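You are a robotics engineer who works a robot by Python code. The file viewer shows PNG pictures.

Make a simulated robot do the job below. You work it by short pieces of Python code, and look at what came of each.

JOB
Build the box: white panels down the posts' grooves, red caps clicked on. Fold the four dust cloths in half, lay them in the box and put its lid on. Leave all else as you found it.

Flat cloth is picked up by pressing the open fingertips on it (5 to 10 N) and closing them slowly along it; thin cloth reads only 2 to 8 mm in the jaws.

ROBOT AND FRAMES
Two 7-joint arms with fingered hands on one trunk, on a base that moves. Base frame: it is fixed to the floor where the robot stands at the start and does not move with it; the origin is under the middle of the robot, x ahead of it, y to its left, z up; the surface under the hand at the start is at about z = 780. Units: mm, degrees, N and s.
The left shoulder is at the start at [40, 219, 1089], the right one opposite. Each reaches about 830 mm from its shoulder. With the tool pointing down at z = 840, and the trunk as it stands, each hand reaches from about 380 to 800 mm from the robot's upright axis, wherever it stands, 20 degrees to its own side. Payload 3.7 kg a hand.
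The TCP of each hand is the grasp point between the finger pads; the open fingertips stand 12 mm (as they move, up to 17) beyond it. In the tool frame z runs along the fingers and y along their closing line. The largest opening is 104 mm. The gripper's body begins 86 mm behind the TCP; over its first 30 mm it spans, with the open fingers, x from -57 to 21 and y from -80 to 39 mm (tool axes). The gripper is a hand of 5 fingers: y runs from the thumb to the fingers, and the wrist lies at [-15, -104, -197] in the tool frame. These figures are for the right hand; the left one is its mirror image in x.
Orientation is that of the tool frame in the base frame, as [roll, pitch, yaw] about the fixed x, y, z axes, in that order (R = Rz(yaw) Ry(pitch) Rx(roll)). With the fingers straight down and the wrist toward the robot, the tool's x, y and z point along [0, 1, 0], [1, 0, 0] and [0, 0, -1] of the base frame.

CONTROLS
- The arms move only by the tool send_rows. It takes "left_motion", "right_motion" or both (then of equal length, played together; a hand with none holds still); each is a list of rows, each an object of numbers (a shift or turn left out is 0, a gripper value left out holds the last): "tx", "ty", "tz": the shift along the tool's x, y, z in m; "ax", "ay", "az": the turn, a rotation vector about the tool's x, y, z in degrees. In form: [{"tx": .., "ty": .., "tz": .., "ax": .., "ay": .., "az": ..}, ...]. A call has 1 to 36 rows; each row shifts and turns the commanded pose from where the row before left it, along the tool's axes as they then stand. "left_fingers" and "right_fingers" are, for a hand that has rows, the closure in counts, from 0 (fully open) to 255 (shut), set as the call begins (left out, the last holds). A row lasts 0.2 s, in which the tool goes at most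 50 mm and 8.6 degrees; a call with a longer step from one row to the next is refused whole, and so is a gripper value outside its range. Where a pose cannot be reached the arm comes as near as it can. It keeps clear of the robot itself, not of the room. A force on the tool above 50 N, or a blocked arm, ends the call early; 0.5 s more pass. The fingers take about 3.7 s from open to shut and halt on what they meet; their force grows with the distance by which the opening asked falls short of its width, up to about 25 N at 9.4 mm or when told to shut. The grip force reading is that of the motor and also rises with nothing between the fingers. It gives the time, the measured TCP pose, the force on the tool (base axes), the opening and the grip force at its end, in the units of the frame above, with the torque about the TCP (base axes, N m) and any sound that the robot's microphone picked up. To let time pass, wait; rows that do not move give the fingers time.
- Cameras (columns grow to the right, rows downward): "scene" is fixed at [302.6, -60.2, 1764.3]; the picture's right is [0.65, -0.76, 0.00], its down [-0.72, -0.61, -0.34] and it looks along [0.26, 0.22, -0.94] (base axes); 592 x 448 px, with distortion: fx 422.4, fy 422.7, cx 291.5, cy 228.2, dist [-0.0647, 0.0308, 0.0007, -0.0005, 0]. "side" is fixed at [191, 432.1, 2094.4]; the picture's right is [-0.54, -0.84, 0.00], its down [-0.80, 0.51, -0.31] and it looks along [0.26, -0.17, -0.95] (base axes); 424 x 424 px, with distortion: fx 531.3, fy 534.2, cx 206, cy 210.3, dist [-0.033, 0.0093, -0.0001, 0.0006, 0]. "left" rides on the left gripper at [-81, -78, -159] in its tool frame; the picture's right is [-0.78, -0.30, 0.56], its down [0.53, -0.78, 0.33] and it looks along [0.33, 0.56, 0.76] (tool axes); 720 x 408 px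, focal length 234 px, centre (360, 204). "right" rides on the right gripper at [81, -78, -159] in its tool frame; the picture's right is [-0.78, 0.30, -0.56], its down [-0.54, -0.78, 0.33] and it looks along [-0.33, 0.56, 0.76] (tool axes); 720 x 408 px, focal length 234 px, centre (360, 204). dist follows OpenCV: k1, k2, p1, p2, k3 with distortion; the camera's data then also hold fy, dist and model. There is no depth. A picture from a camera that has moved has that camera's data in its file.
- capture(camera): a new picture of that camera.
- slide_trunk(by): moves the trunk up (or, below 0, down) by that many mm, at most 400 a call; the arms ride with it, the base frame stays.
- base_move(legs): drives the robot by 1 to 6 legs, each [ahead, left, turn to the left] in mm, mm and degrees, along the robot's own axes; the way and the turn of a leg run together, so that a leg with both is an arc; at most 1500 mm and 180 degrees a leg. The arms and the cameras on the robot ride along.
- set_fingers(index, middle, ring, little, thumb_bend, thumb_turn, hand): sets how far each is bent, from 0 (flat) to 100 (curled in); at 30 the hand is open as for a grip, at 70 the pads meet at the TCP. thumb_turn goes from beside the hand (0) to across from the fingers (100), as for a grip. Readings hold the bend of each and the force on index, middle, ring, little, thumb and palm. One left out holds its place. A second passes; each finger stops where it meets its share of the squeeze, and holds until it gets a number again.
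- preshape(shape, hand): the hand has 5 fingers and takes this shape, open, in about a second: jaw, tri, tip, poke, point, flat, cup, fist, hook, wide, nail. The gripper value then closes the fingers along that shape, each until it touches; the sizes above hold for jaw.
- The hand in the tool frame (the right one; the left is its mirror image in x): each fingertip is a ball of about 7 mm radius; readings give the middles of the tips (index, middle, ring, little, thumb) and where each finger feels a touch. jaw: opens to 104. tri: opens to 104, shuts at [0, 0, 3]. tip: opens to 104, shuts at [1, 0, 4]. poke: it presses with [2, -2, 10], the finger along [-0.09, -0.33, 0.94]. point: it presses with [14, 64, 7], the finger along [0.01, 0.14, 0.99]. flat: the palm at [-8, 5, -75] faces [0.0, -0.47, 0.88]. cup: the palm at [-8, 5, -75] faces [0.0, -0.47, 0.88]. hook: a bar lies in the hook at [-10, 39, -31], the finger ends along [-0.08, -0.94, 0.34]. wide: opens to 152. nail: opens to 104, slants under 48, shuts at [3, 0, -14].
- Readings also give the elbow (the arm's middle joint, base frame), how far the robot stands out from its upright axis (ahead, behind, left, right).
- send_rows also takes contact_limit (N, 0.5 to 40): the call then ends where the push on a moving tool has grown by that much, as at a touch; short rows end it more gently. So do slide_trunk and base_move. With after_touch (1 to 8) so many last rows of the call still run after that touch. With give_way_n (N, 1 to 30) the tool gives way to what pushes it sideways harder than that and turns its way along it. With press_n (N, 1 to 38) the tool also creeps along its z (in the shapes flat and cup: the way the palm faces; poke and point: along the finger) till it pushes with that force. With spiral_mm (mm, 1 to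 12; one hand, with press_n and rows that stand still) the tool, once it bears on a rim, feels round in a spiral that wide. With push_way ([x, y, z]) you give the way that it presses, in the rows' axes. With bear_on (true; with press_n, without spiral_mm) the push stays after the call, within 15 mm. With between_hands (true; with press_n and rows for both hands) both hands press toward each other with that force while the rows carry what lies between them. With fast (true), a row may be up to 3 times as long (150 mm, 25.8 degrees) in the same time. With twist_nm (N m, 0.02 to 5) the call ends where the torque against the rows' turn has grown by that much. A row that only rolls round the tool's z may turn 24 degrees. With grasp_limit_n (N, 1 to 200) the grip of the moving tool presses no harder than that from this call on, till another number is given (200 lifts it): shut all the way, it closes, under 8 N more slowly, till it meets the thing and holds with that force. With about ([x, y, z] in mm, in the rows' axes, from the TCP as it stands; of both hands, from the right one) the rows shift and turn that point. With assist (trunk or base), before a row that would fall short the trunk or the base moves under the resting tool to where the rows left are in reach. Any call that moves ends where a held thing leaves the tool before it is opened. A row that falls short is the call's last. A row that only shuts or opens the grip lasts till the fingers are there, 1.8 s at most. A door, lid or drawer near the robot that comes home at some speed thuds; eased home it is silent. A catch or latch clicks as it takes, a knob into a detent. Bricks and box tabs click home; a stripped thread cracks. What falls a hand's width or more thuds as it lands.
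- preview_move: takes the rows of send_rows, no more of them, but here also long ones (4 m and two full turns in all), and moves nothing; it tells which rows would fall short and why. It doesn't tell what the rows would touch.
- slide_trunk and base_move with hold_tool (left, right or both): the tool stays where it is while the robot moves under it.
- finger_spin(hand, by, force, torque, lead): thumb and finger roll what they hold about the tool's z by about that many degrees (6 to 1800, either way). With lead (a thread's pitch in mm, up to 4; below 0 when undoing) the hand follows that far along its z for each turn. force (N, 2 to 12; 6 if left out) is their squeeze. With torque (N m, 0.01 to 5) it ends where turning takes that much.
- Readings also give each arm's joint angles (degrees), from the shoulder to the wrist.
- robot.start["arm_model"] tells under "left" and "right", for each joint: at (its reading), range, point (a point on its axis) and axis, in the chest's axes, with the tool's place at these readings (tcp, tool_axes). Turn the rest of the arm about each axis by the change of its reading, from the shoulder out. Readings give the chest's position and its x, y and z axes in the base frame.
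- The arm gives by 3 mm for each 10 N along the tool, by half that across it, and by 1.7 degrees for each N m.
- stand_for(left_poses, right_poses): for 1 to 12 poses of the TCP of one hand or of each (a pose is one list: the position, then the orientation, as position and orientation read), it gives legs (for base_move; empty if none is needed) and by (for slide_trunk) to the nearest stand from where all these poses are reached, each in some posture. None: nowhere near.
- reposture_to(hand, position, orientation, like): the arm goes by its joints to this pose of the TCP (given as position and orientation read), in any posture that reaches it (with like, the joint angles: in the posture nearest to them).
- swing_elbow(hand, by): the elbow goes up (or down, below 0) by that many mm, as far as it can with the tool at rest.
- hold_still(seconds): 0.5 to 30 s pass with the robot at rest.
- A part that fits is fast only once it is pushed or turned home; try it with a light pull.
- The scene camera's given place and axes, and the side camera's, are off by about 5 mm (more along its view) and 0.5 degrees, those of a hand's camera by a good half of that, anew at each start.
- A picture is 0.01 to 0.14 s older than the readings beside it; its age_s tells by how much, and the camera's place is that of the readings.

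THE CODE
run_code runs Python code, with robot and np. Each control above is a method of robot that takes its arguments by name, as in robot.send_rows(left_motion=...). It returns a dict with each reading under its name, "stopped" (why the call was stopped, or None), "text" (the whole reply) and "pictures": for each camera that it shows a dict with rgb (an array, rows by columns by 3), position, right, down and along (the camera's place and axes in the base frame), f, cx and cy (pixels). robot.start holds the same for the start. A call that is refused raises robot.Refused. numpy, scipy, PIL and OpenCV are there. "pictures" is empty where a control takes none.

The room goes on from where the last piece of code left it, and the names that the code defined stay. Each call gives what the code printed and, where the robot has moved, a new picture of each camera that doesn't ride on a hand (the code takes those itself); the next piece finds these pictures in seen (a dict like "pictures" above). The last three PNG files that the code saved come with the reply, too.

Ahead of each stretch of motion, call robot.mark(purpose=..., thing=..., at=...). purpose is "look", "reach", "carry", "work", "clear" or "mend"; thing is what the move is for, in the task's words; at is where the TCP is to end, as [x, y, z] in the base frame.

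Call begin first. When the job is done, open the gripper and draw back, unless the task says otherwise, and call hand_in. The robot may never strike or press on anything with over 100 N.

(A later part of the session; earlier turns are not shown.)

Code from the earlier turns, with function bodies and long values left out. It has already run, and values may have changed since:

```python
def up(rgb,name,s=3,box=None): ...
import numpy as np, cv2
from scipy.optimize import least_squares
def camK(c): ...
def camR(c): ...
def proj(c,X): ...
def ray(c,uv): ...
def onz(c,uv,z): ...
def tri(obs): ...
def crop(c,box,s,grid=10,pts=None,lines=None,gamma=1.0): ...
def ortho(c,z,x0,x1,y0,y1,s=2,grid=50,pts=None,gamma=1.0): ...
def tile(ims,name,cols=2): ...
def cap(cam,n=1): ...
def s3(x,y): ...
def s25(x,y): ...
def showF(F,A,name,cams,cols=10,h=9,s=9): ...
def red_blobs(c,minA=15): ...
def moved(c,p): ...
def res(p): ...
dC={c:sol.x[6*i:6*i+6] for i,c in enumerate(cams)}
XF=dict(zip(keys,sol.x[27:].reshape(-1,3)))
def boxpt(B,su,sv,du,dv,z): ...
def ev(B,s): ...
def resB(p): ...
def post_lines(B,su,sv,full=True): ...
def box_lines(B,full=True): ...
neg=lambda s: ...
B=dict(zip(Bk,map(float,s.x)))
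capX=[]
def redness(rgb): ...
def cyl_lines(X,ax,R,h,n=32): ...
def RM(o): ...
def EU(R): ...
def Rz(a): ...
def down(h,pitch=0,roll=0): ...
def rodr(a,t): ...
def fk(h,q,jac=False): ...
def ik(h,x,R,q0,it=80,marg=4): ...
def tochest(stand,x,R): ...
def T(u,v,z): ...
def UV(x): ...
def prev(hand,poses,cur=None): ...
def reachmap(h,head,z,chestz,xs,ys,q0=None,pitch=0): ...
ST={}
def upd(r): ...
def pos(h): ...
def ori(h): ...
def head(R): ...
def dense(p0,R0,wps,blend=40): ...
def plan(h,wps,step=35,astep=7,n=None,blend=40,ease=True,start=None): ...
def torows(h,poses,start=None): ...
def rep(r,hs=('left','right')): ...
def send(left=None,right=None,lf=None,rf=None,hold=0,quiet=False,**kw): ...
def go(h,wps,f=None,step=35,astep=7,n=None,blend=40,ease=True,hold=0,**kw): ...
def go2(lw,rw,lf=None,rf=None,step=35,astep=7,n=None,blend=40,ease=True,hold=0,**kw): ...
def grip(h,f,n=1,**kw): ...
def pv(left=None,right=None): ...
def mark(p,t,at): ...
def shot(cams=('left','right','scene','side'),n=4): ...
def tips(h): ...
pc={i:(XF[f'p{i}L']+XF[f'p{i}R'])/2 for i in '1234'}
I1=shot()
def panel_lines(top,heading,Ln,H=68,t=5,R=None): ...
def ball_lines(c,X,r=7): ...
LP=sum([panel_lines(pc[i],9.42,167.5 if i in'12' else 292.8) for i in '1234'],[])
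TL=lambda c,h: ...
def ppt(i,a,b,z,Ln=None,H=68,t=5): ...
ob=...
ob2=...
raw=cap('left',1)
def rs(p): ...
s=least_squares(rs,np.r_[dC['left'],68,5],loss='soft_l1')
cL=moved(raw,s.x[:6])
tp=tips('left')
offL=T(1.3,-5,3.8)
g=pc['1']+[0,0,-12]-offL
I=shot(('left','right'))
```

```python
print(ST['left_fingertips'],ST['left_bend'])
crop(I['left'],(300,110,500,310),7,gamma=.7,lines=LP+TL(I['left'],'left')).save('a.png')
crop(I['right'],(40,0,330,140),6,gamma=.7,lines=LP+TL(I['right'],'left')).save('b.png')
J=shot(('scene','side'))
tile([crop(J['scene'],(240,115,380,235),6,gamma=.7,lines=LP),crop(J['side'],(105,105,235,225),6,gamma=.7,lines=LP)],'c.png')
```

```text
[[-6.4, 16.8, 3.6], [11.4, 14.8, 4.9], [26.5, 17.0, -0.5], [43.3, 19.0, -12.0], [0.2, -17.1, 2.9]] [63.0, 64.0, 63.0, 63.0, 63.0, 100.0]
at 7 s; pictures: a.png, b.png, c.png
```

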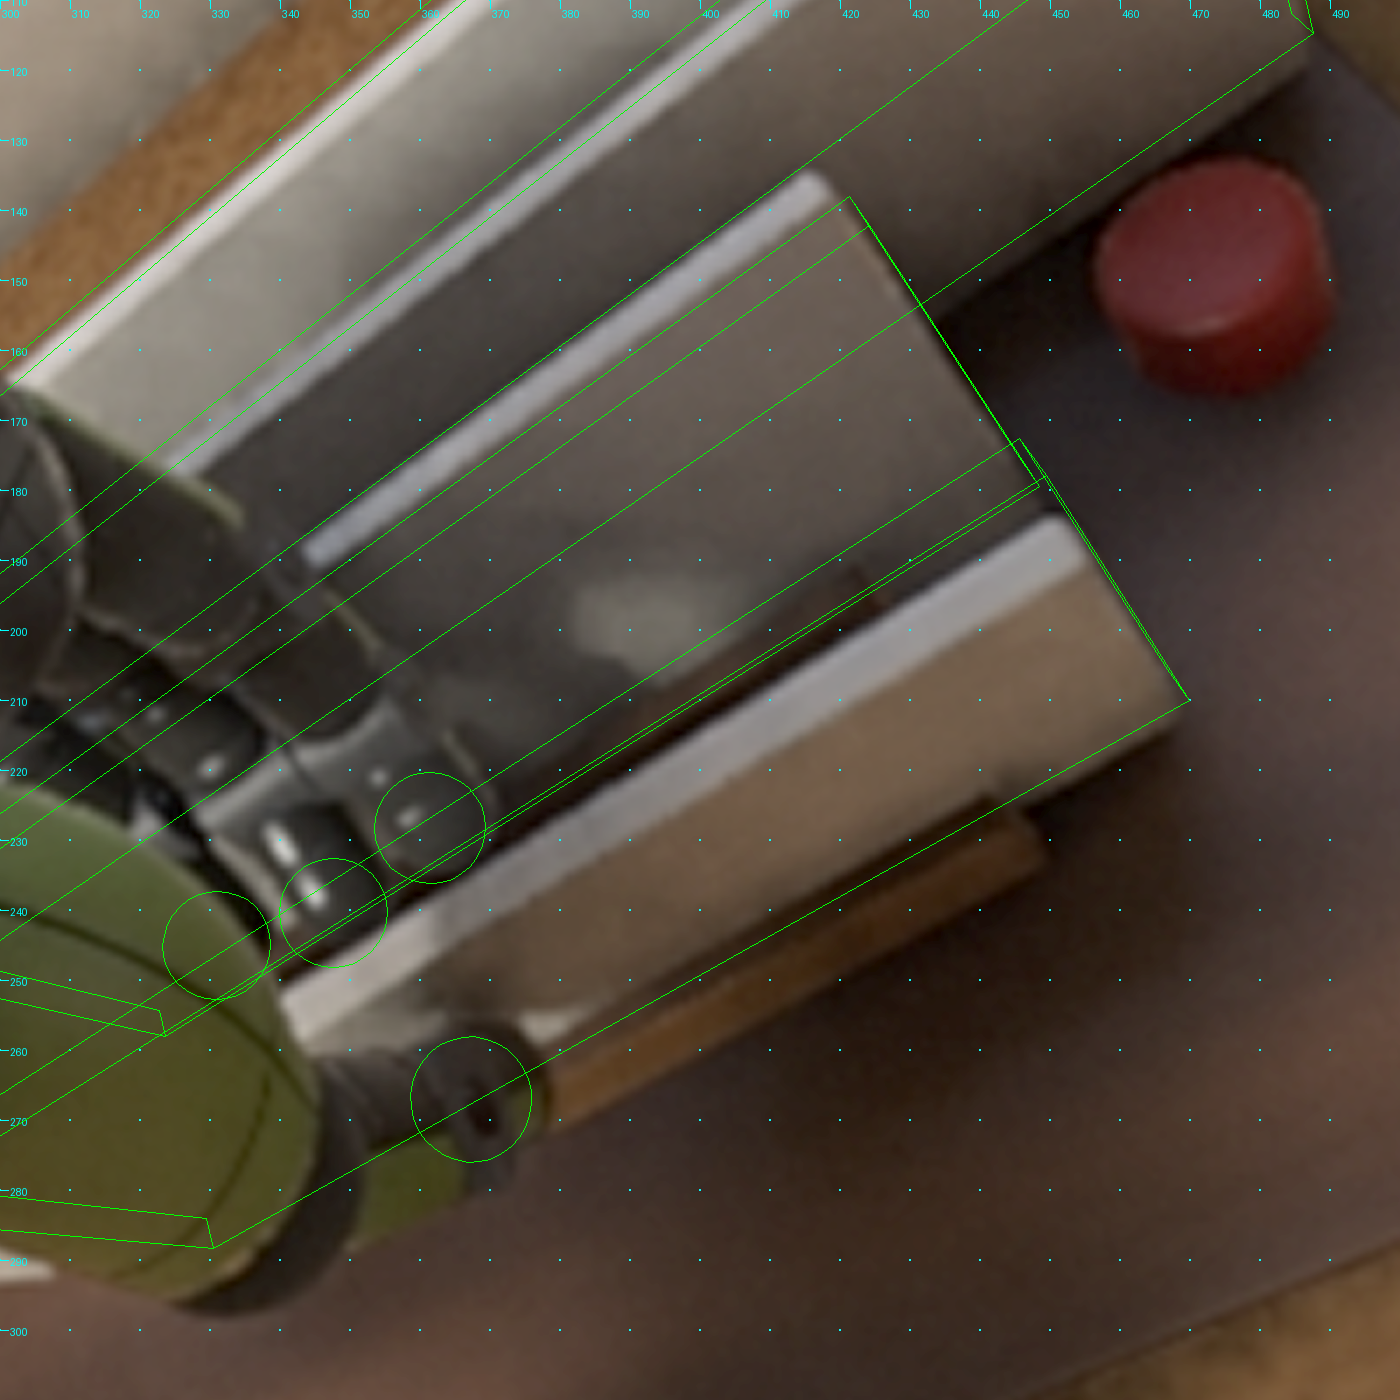

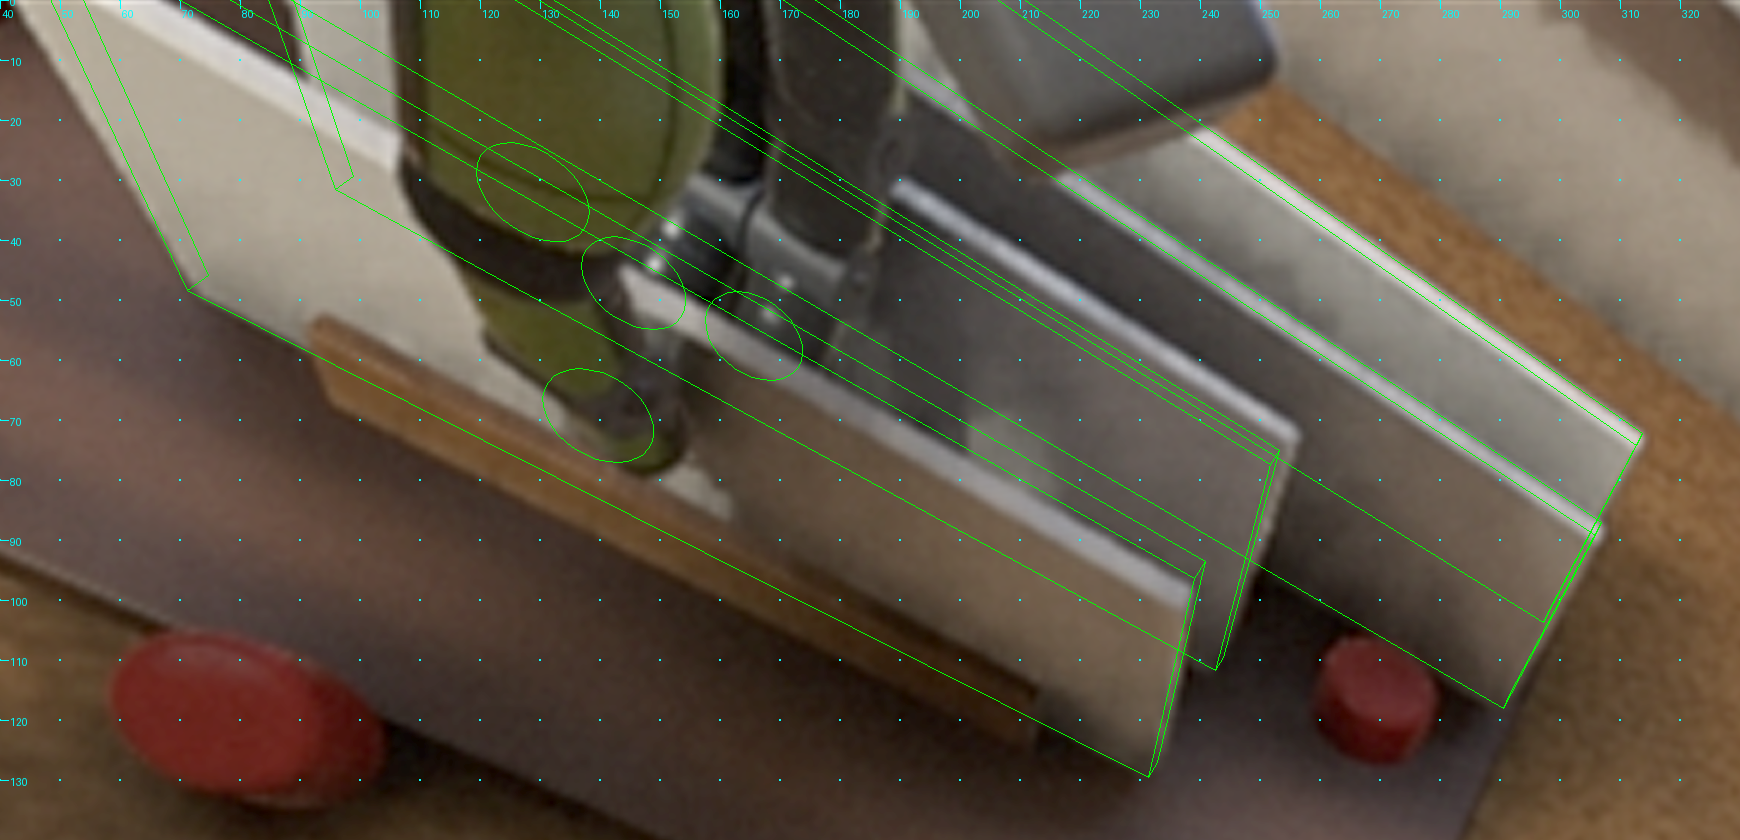

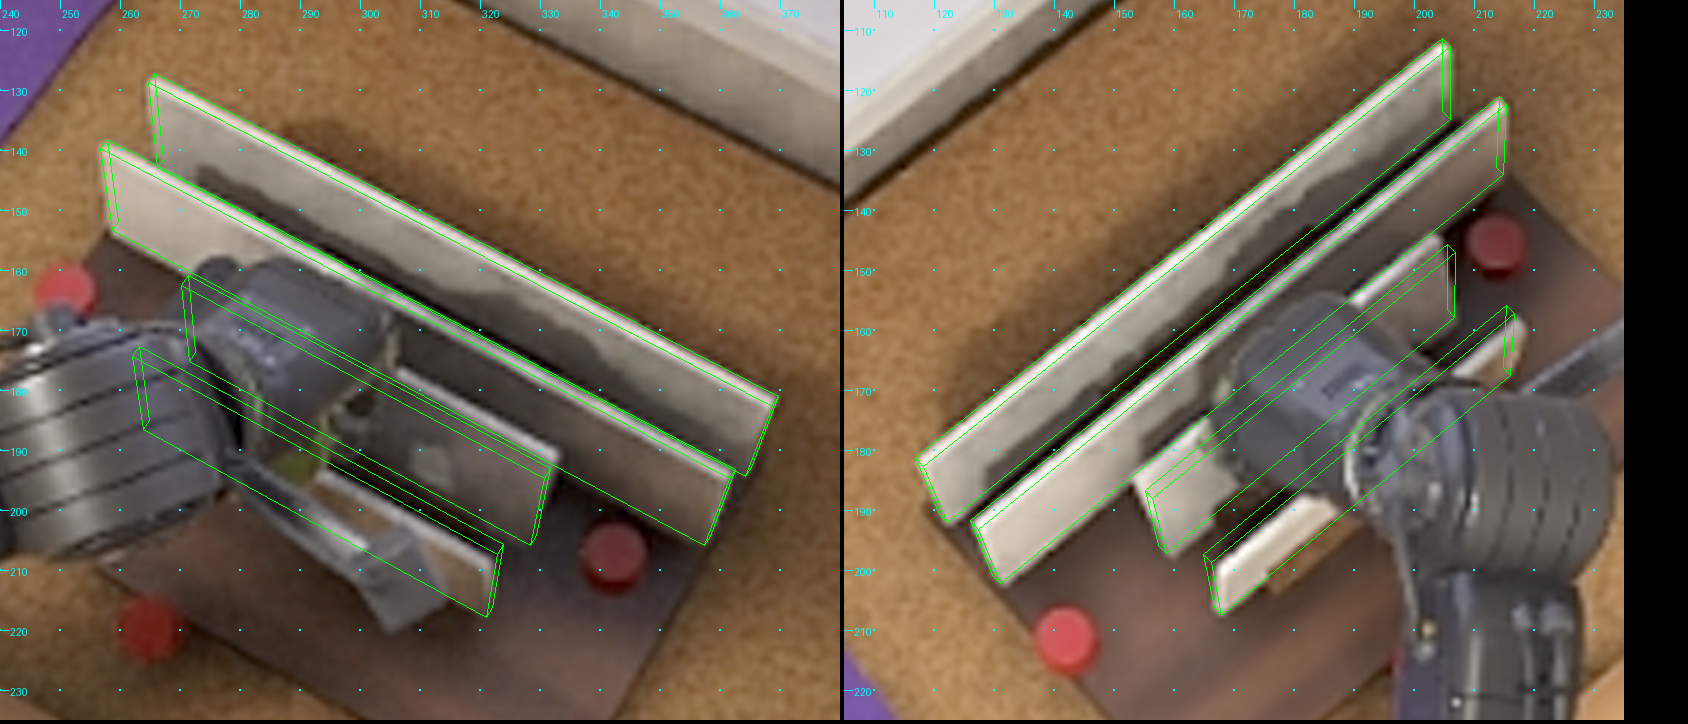

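```python
r=grip('left',255)
r=upd(robot.hold_still(seconds=0.5)); rep(r,('left',)); print(ST['left_fingertips'],ST['left_bend'])
I=shot(('left','right'))
crop(I['left'],(300,110,500,310),7,gamma=.7,lines=LP+TL(I['left'],'left')).save('a.png')
crop(I['right'],(40,0,330,140),6,gamma=.7,lines=LP+TL(I['right'],'left')).save('b.png')
```

```text
t=8.6 left p=[623.3 210.3 839. ] uv=[648.52 110.21] head=8.90 z=[-0.008, 0.004, -1.0] F=[-1.1, -1.1, 0.4] M=[-0.01, 0.07, -0.28] w=0.0 gf=25.0 ff=[11.4, 6.6, 3.5, 3.3, 25.8, 0.1] q=[56.8, 29.3, -44.9, 84.3, 30.7, -84.1, 42.4]
  > left_mean force: [-0.7, -0.45, 0.52]
  > left_touch: [[-0.7, 2.9, 3.0], [12.9, 1.7, 3.7], [26.5, 0.3, 0.8], [42.8, 1.4, -12.2], [0.0, -4.3, 2.6]]
  > right_mean force: [-0.16, -0.24, -0.04]
  > left joints allow a turn about the tool's z of: [100.0, -90.0]
t=9.1 left p=[623.1 210.2 839.1] uv=[648.31 110.14] head=8.90 z=[-0.009, 0.004, -1.0] F=[0.0, -0.9, 0.2] M=[-0.04, 0.07, -0.32] w=0.0 gf=25.0 ff=[11.2, 6.9, 3.7, 3.5, 25.4, 0.0] q=[56.8, 29.3, -44.8, 84.4, 30.8, -84.2, 42.4]
  > left_mean force: [-0.66, -0.93, 0.08]
  > left_touch: [[-1.8, 2.0, 2.5], [12.2, 2.2, 4.2], [27.0, 0.8, 0.9], [43.2, 0.9, -12.6], [0.9, -3.6, 3.8]]
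  > right_mean force: [-0.13, -0.2, -0.06]
[[-1.3, 5.8, 3.0], [12.0, 5.8, 3.6], [26.7, 6.1, 1.1], [42.9, 4.0, -11.4], [0.8, -8.8, 3.4]] [70.0, 70.0, 70.0, 71.0, 70.0, 100.0]
at 9 s; pictures: scene, side, a.png, b.png
```

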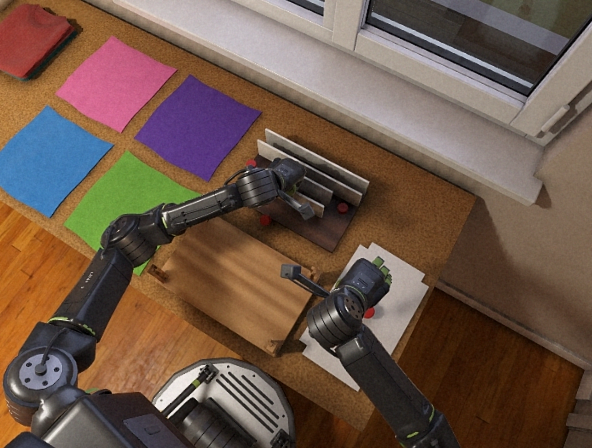

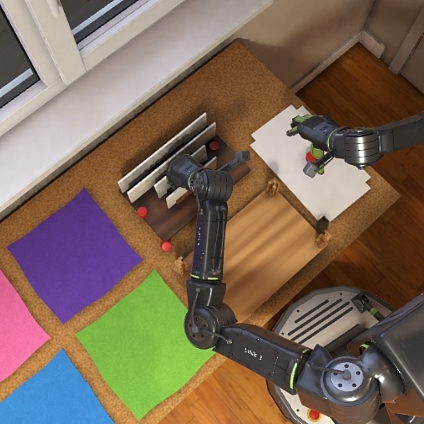

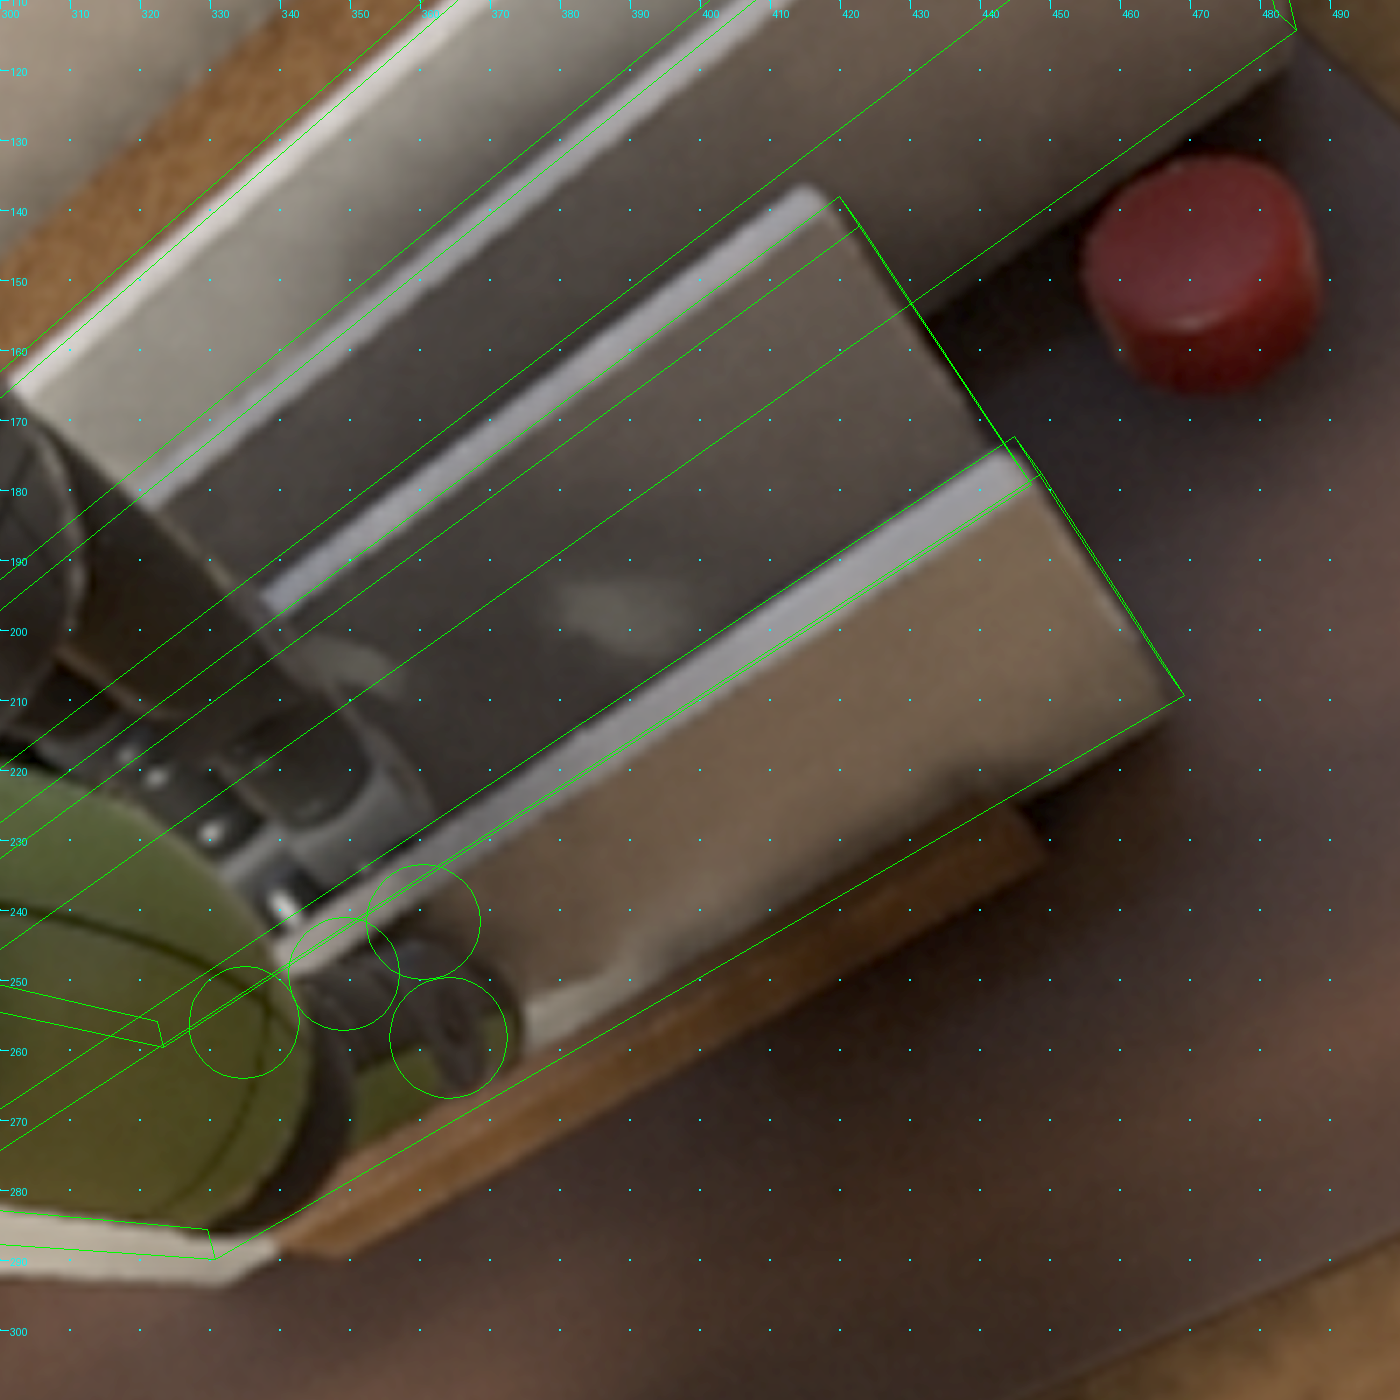

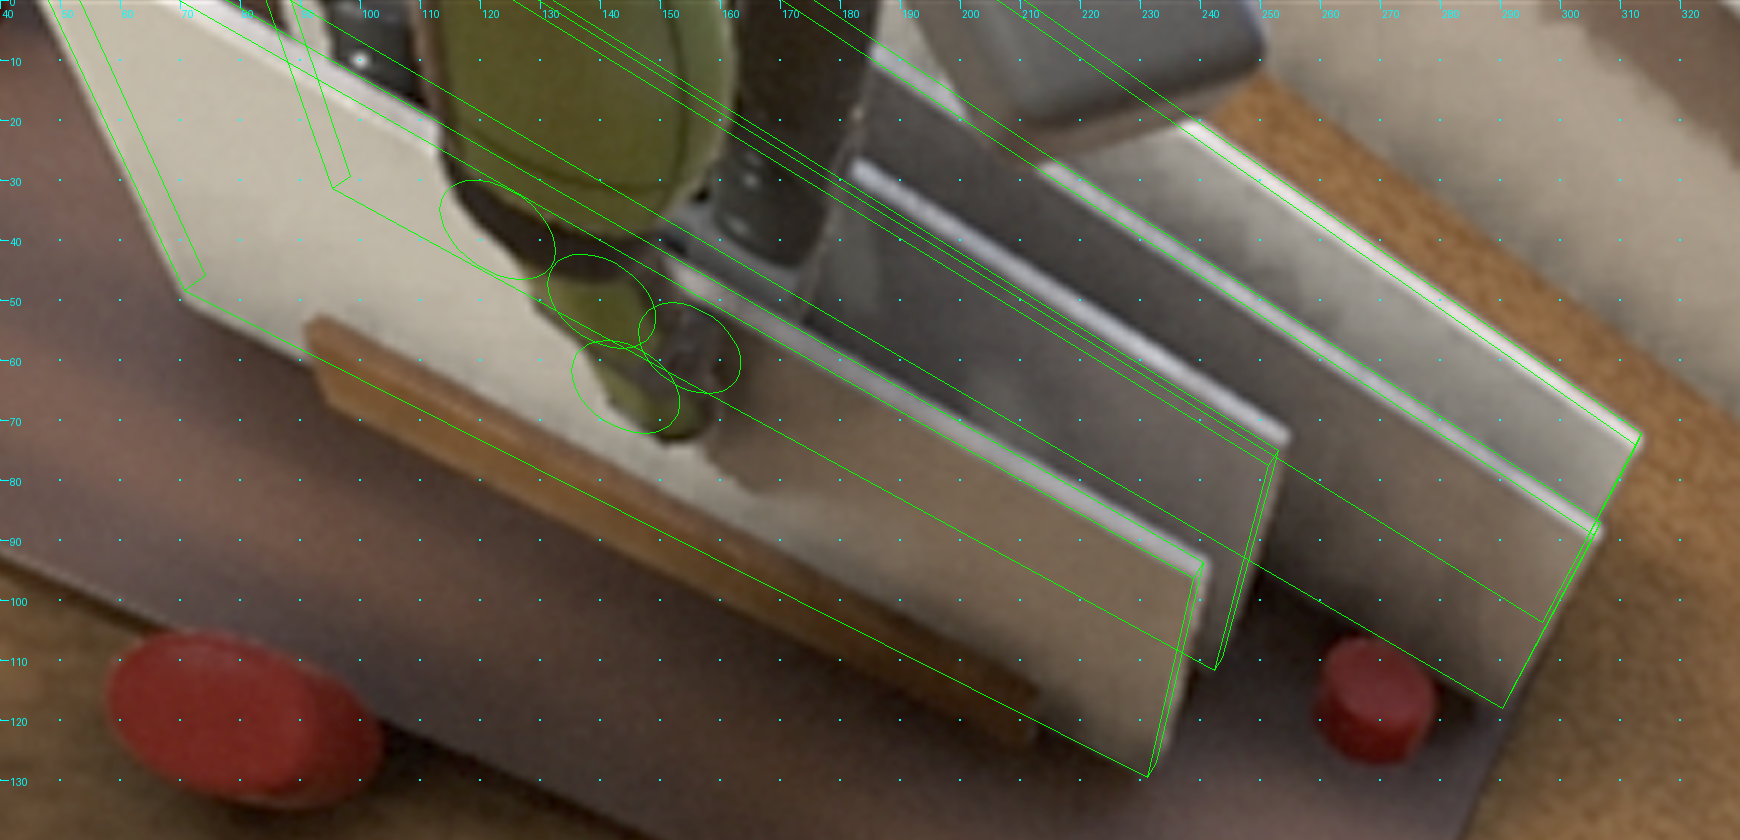

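```python
r=upd(robot.set_fingers(ring=65,little=64,hand='left')); rep(r,('left',)); print(ST['left_fingertips'],ST['left_bend'])
```

```text
t=10.0 left p=[623.3 211.2 839.1] uv=[648.67 111.09] head=9.40 z=[-0.006, 0.004, -1.0] F=[0.4, -0.1, 0.0] M=[0.05, 0.02, 0.0] w=0.7 gf=23.8 ff=[14.5, 9.4, 0.1, 0.0, 23.7, 0.0] q=[56.8, 29.2, -44.9, 84.4, 30.4, -84.4, 42.9]
  > left_mean force: [-0.02, -0.43, -0.01]
  > left_touch: [[-6.5, 3.8, 4.7], [11.8, 3.5, 4.1], -, -, [-0.5, -1.9, 2.9]]
  > right_mean force: [-0.16, -0.23, -0.05]
[[-5.4, 8.2, 4.0], [12.5, 7.9, 3.6], [27.7, 13.4, 0.6], [46.2, 13.0, -10.9], [-0.5, -7.1, 3.0]] [70.0, 69.0, 65.0, 65.0, 71.0, 100.0]
at 10 s; pictures: scene, side
```

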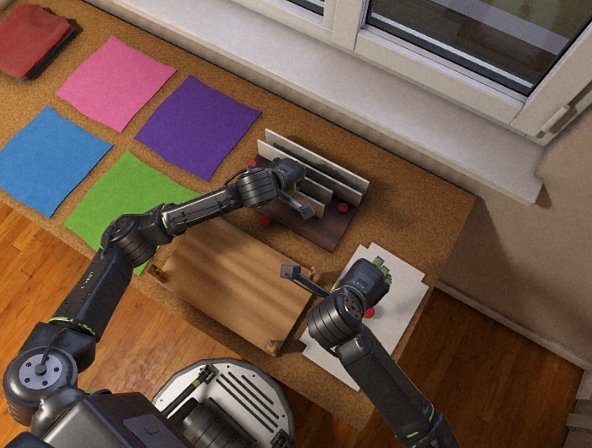

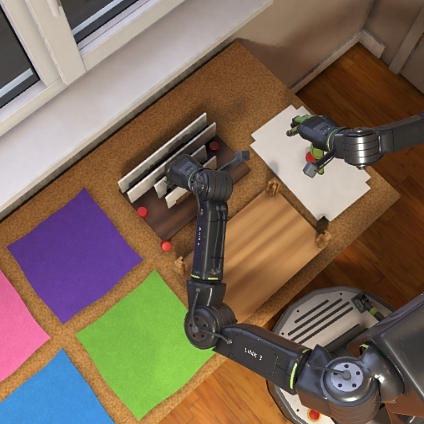

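```python
Iref=shot(('left',))
p=pos('left'); tg=T(412.67,265.6,933)-T(2,-3,0)
w=[(p+[0,0,25],None),(np.r_[p[:2],945],None),(tg+[0,0,12],down(-81)),(tg,None)]
pl=plan('left',[(p+[0,0,22],None)],step=6,ease=False)
st=(pl[-1]); pl+=plan('left',w[1:],step=30,astep=6.5,blend=[22,12],start=st)
print(len(pl)); pv(pl)
```

```text
23
every row is in reach
at 10 s; pictures: scene, side
```

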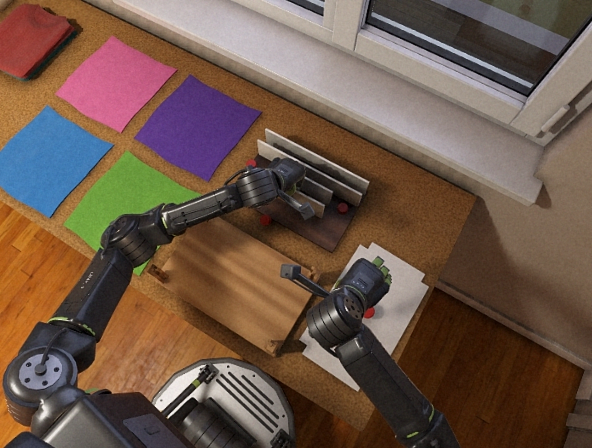

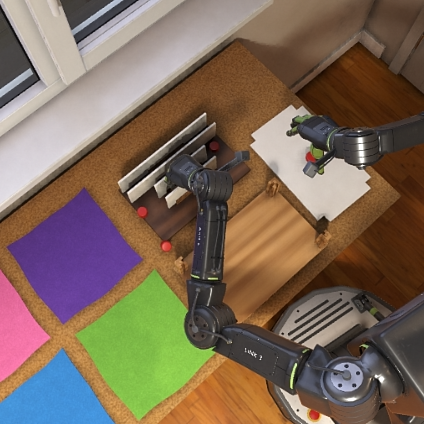

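```python
mark('carry','first short white panel',tg-[0,0,84])
r=send(pl)
I2=shot()
up(I2['left']['rgb'],'left.png',2.5); up(I2['right']['rgb'],'right.png',2)
```

```text
t=15.2 left p=[363.4 329.5 934.1] uv=[410.47 268.6 ] head=-81.00 z=[-0.003, -0.001, -1.0] F=[-0.3, 0.0, -0.6] M=[0.0, -0.04, 0.02] w=0.7 gf=23.3 ff=[14.7, 8.6, 0.0, 0.1, 23.2, 0.0] q=[29.3, 70.0, -7.3, 108.8, 110.6, -94.9, -49.4]
  > left_touch: [[-5.5, 4.3, 4.2], [11.7, 3.2, 4.1], -, -, [-1.2, -2.2, 2.7]]
  > left joints allow a turn about the tool's z of: [140.0, -210.0]
at 15 s; pictures: scene, side, left.png, right.png
```

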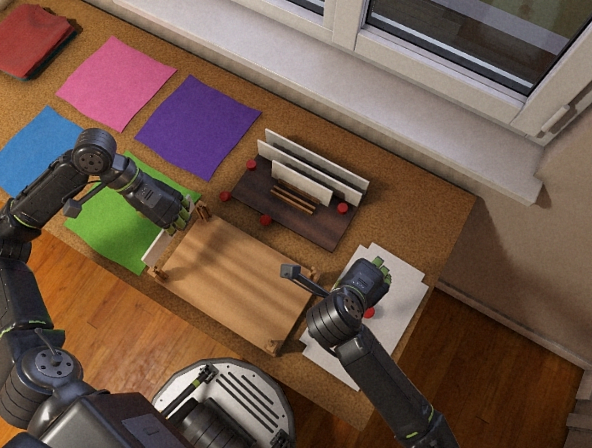

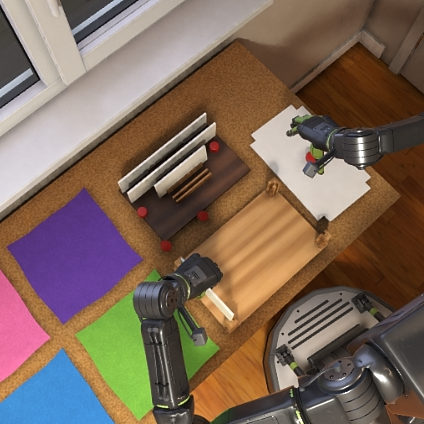

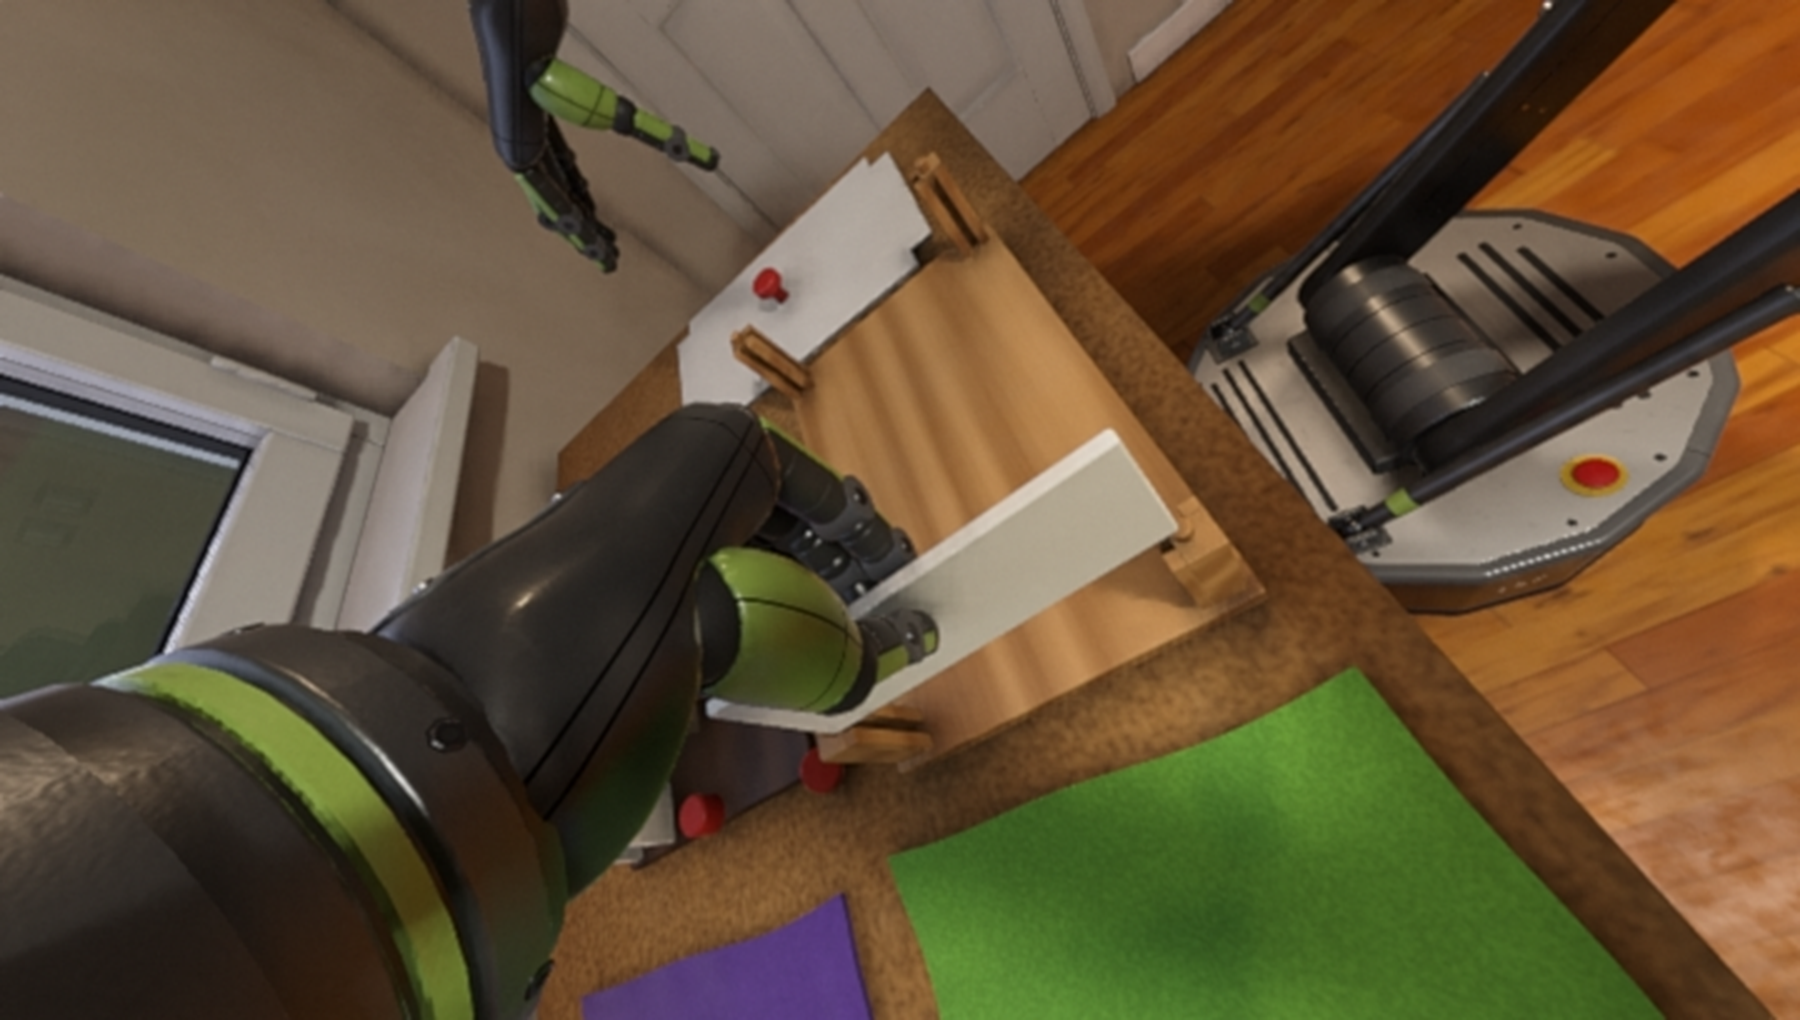

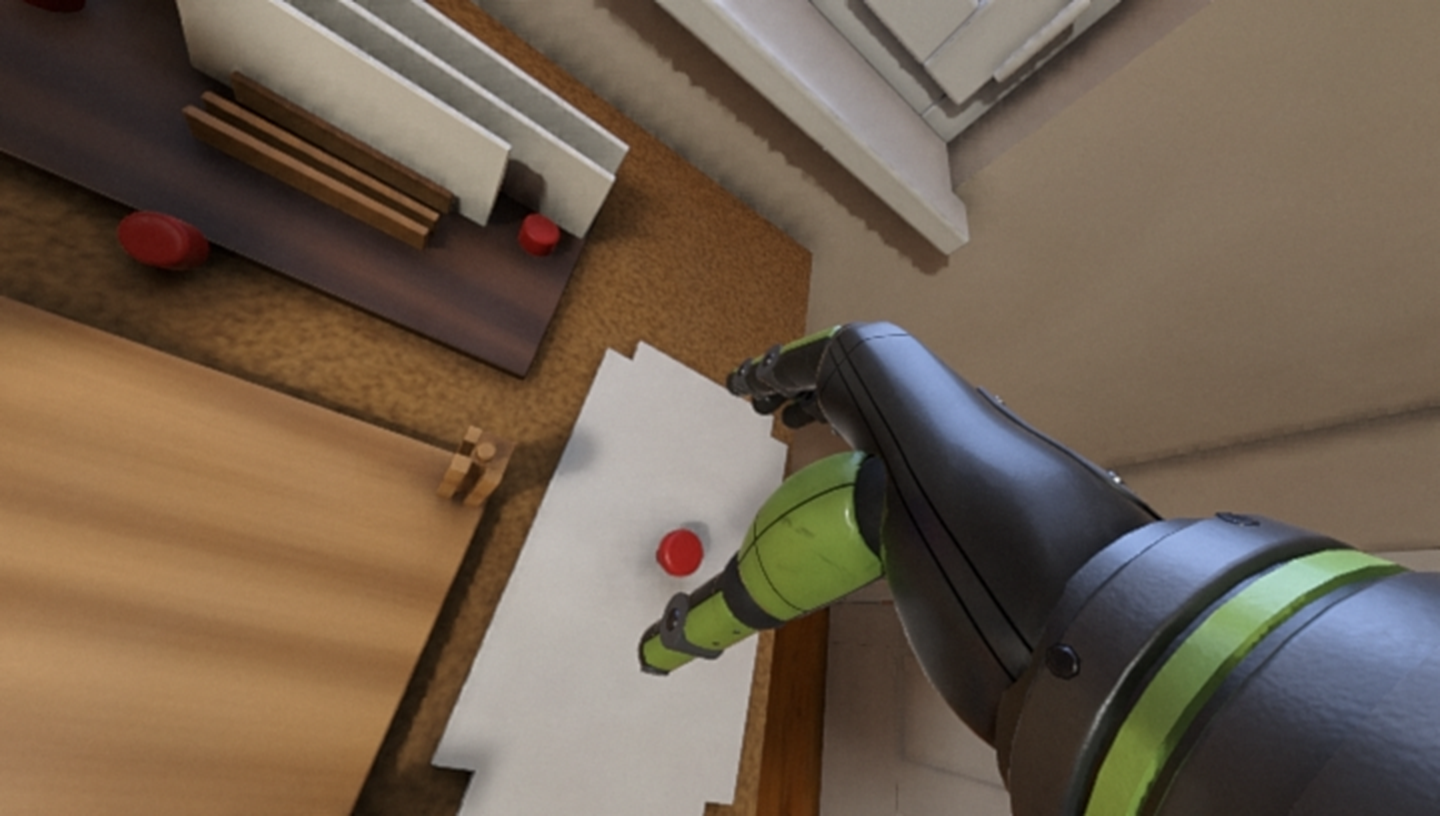

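```python
I2=shot(n=8)
L=box_lines(B)
tile([crop(I2['left'],(425,160,515,255),9,gamma=.8),crop(I2['left'],(275,250,385,325),9,gamma=.8),crop(I2['left'],(280,115,340,175),9,gamma=.8),crop(I2['left'],(350,50,410,115),9,gamma=.8)],'a.png')
tile([crop(I2['left'],(425,160,515,255),9,gamma=.8,lines=L),crop(I2['left'],(275,250,385,325),9,gamma=.8,lines=L),crop(I2['left'],(280,115,340,175),9,gamma=.8,lines=L),crop(I2['left'],(350,50,410,115),9,gamma=.8,lines=L)],'b.png')
tile([crop(I2['scene'],(130,190,220,290),9,gamma=.8),crop(I2['side'],(165,245,255,340),9,gamma=.8)],'c.png')
```

```text
at 15 s; pictures: a.png, b.png, c.png
```

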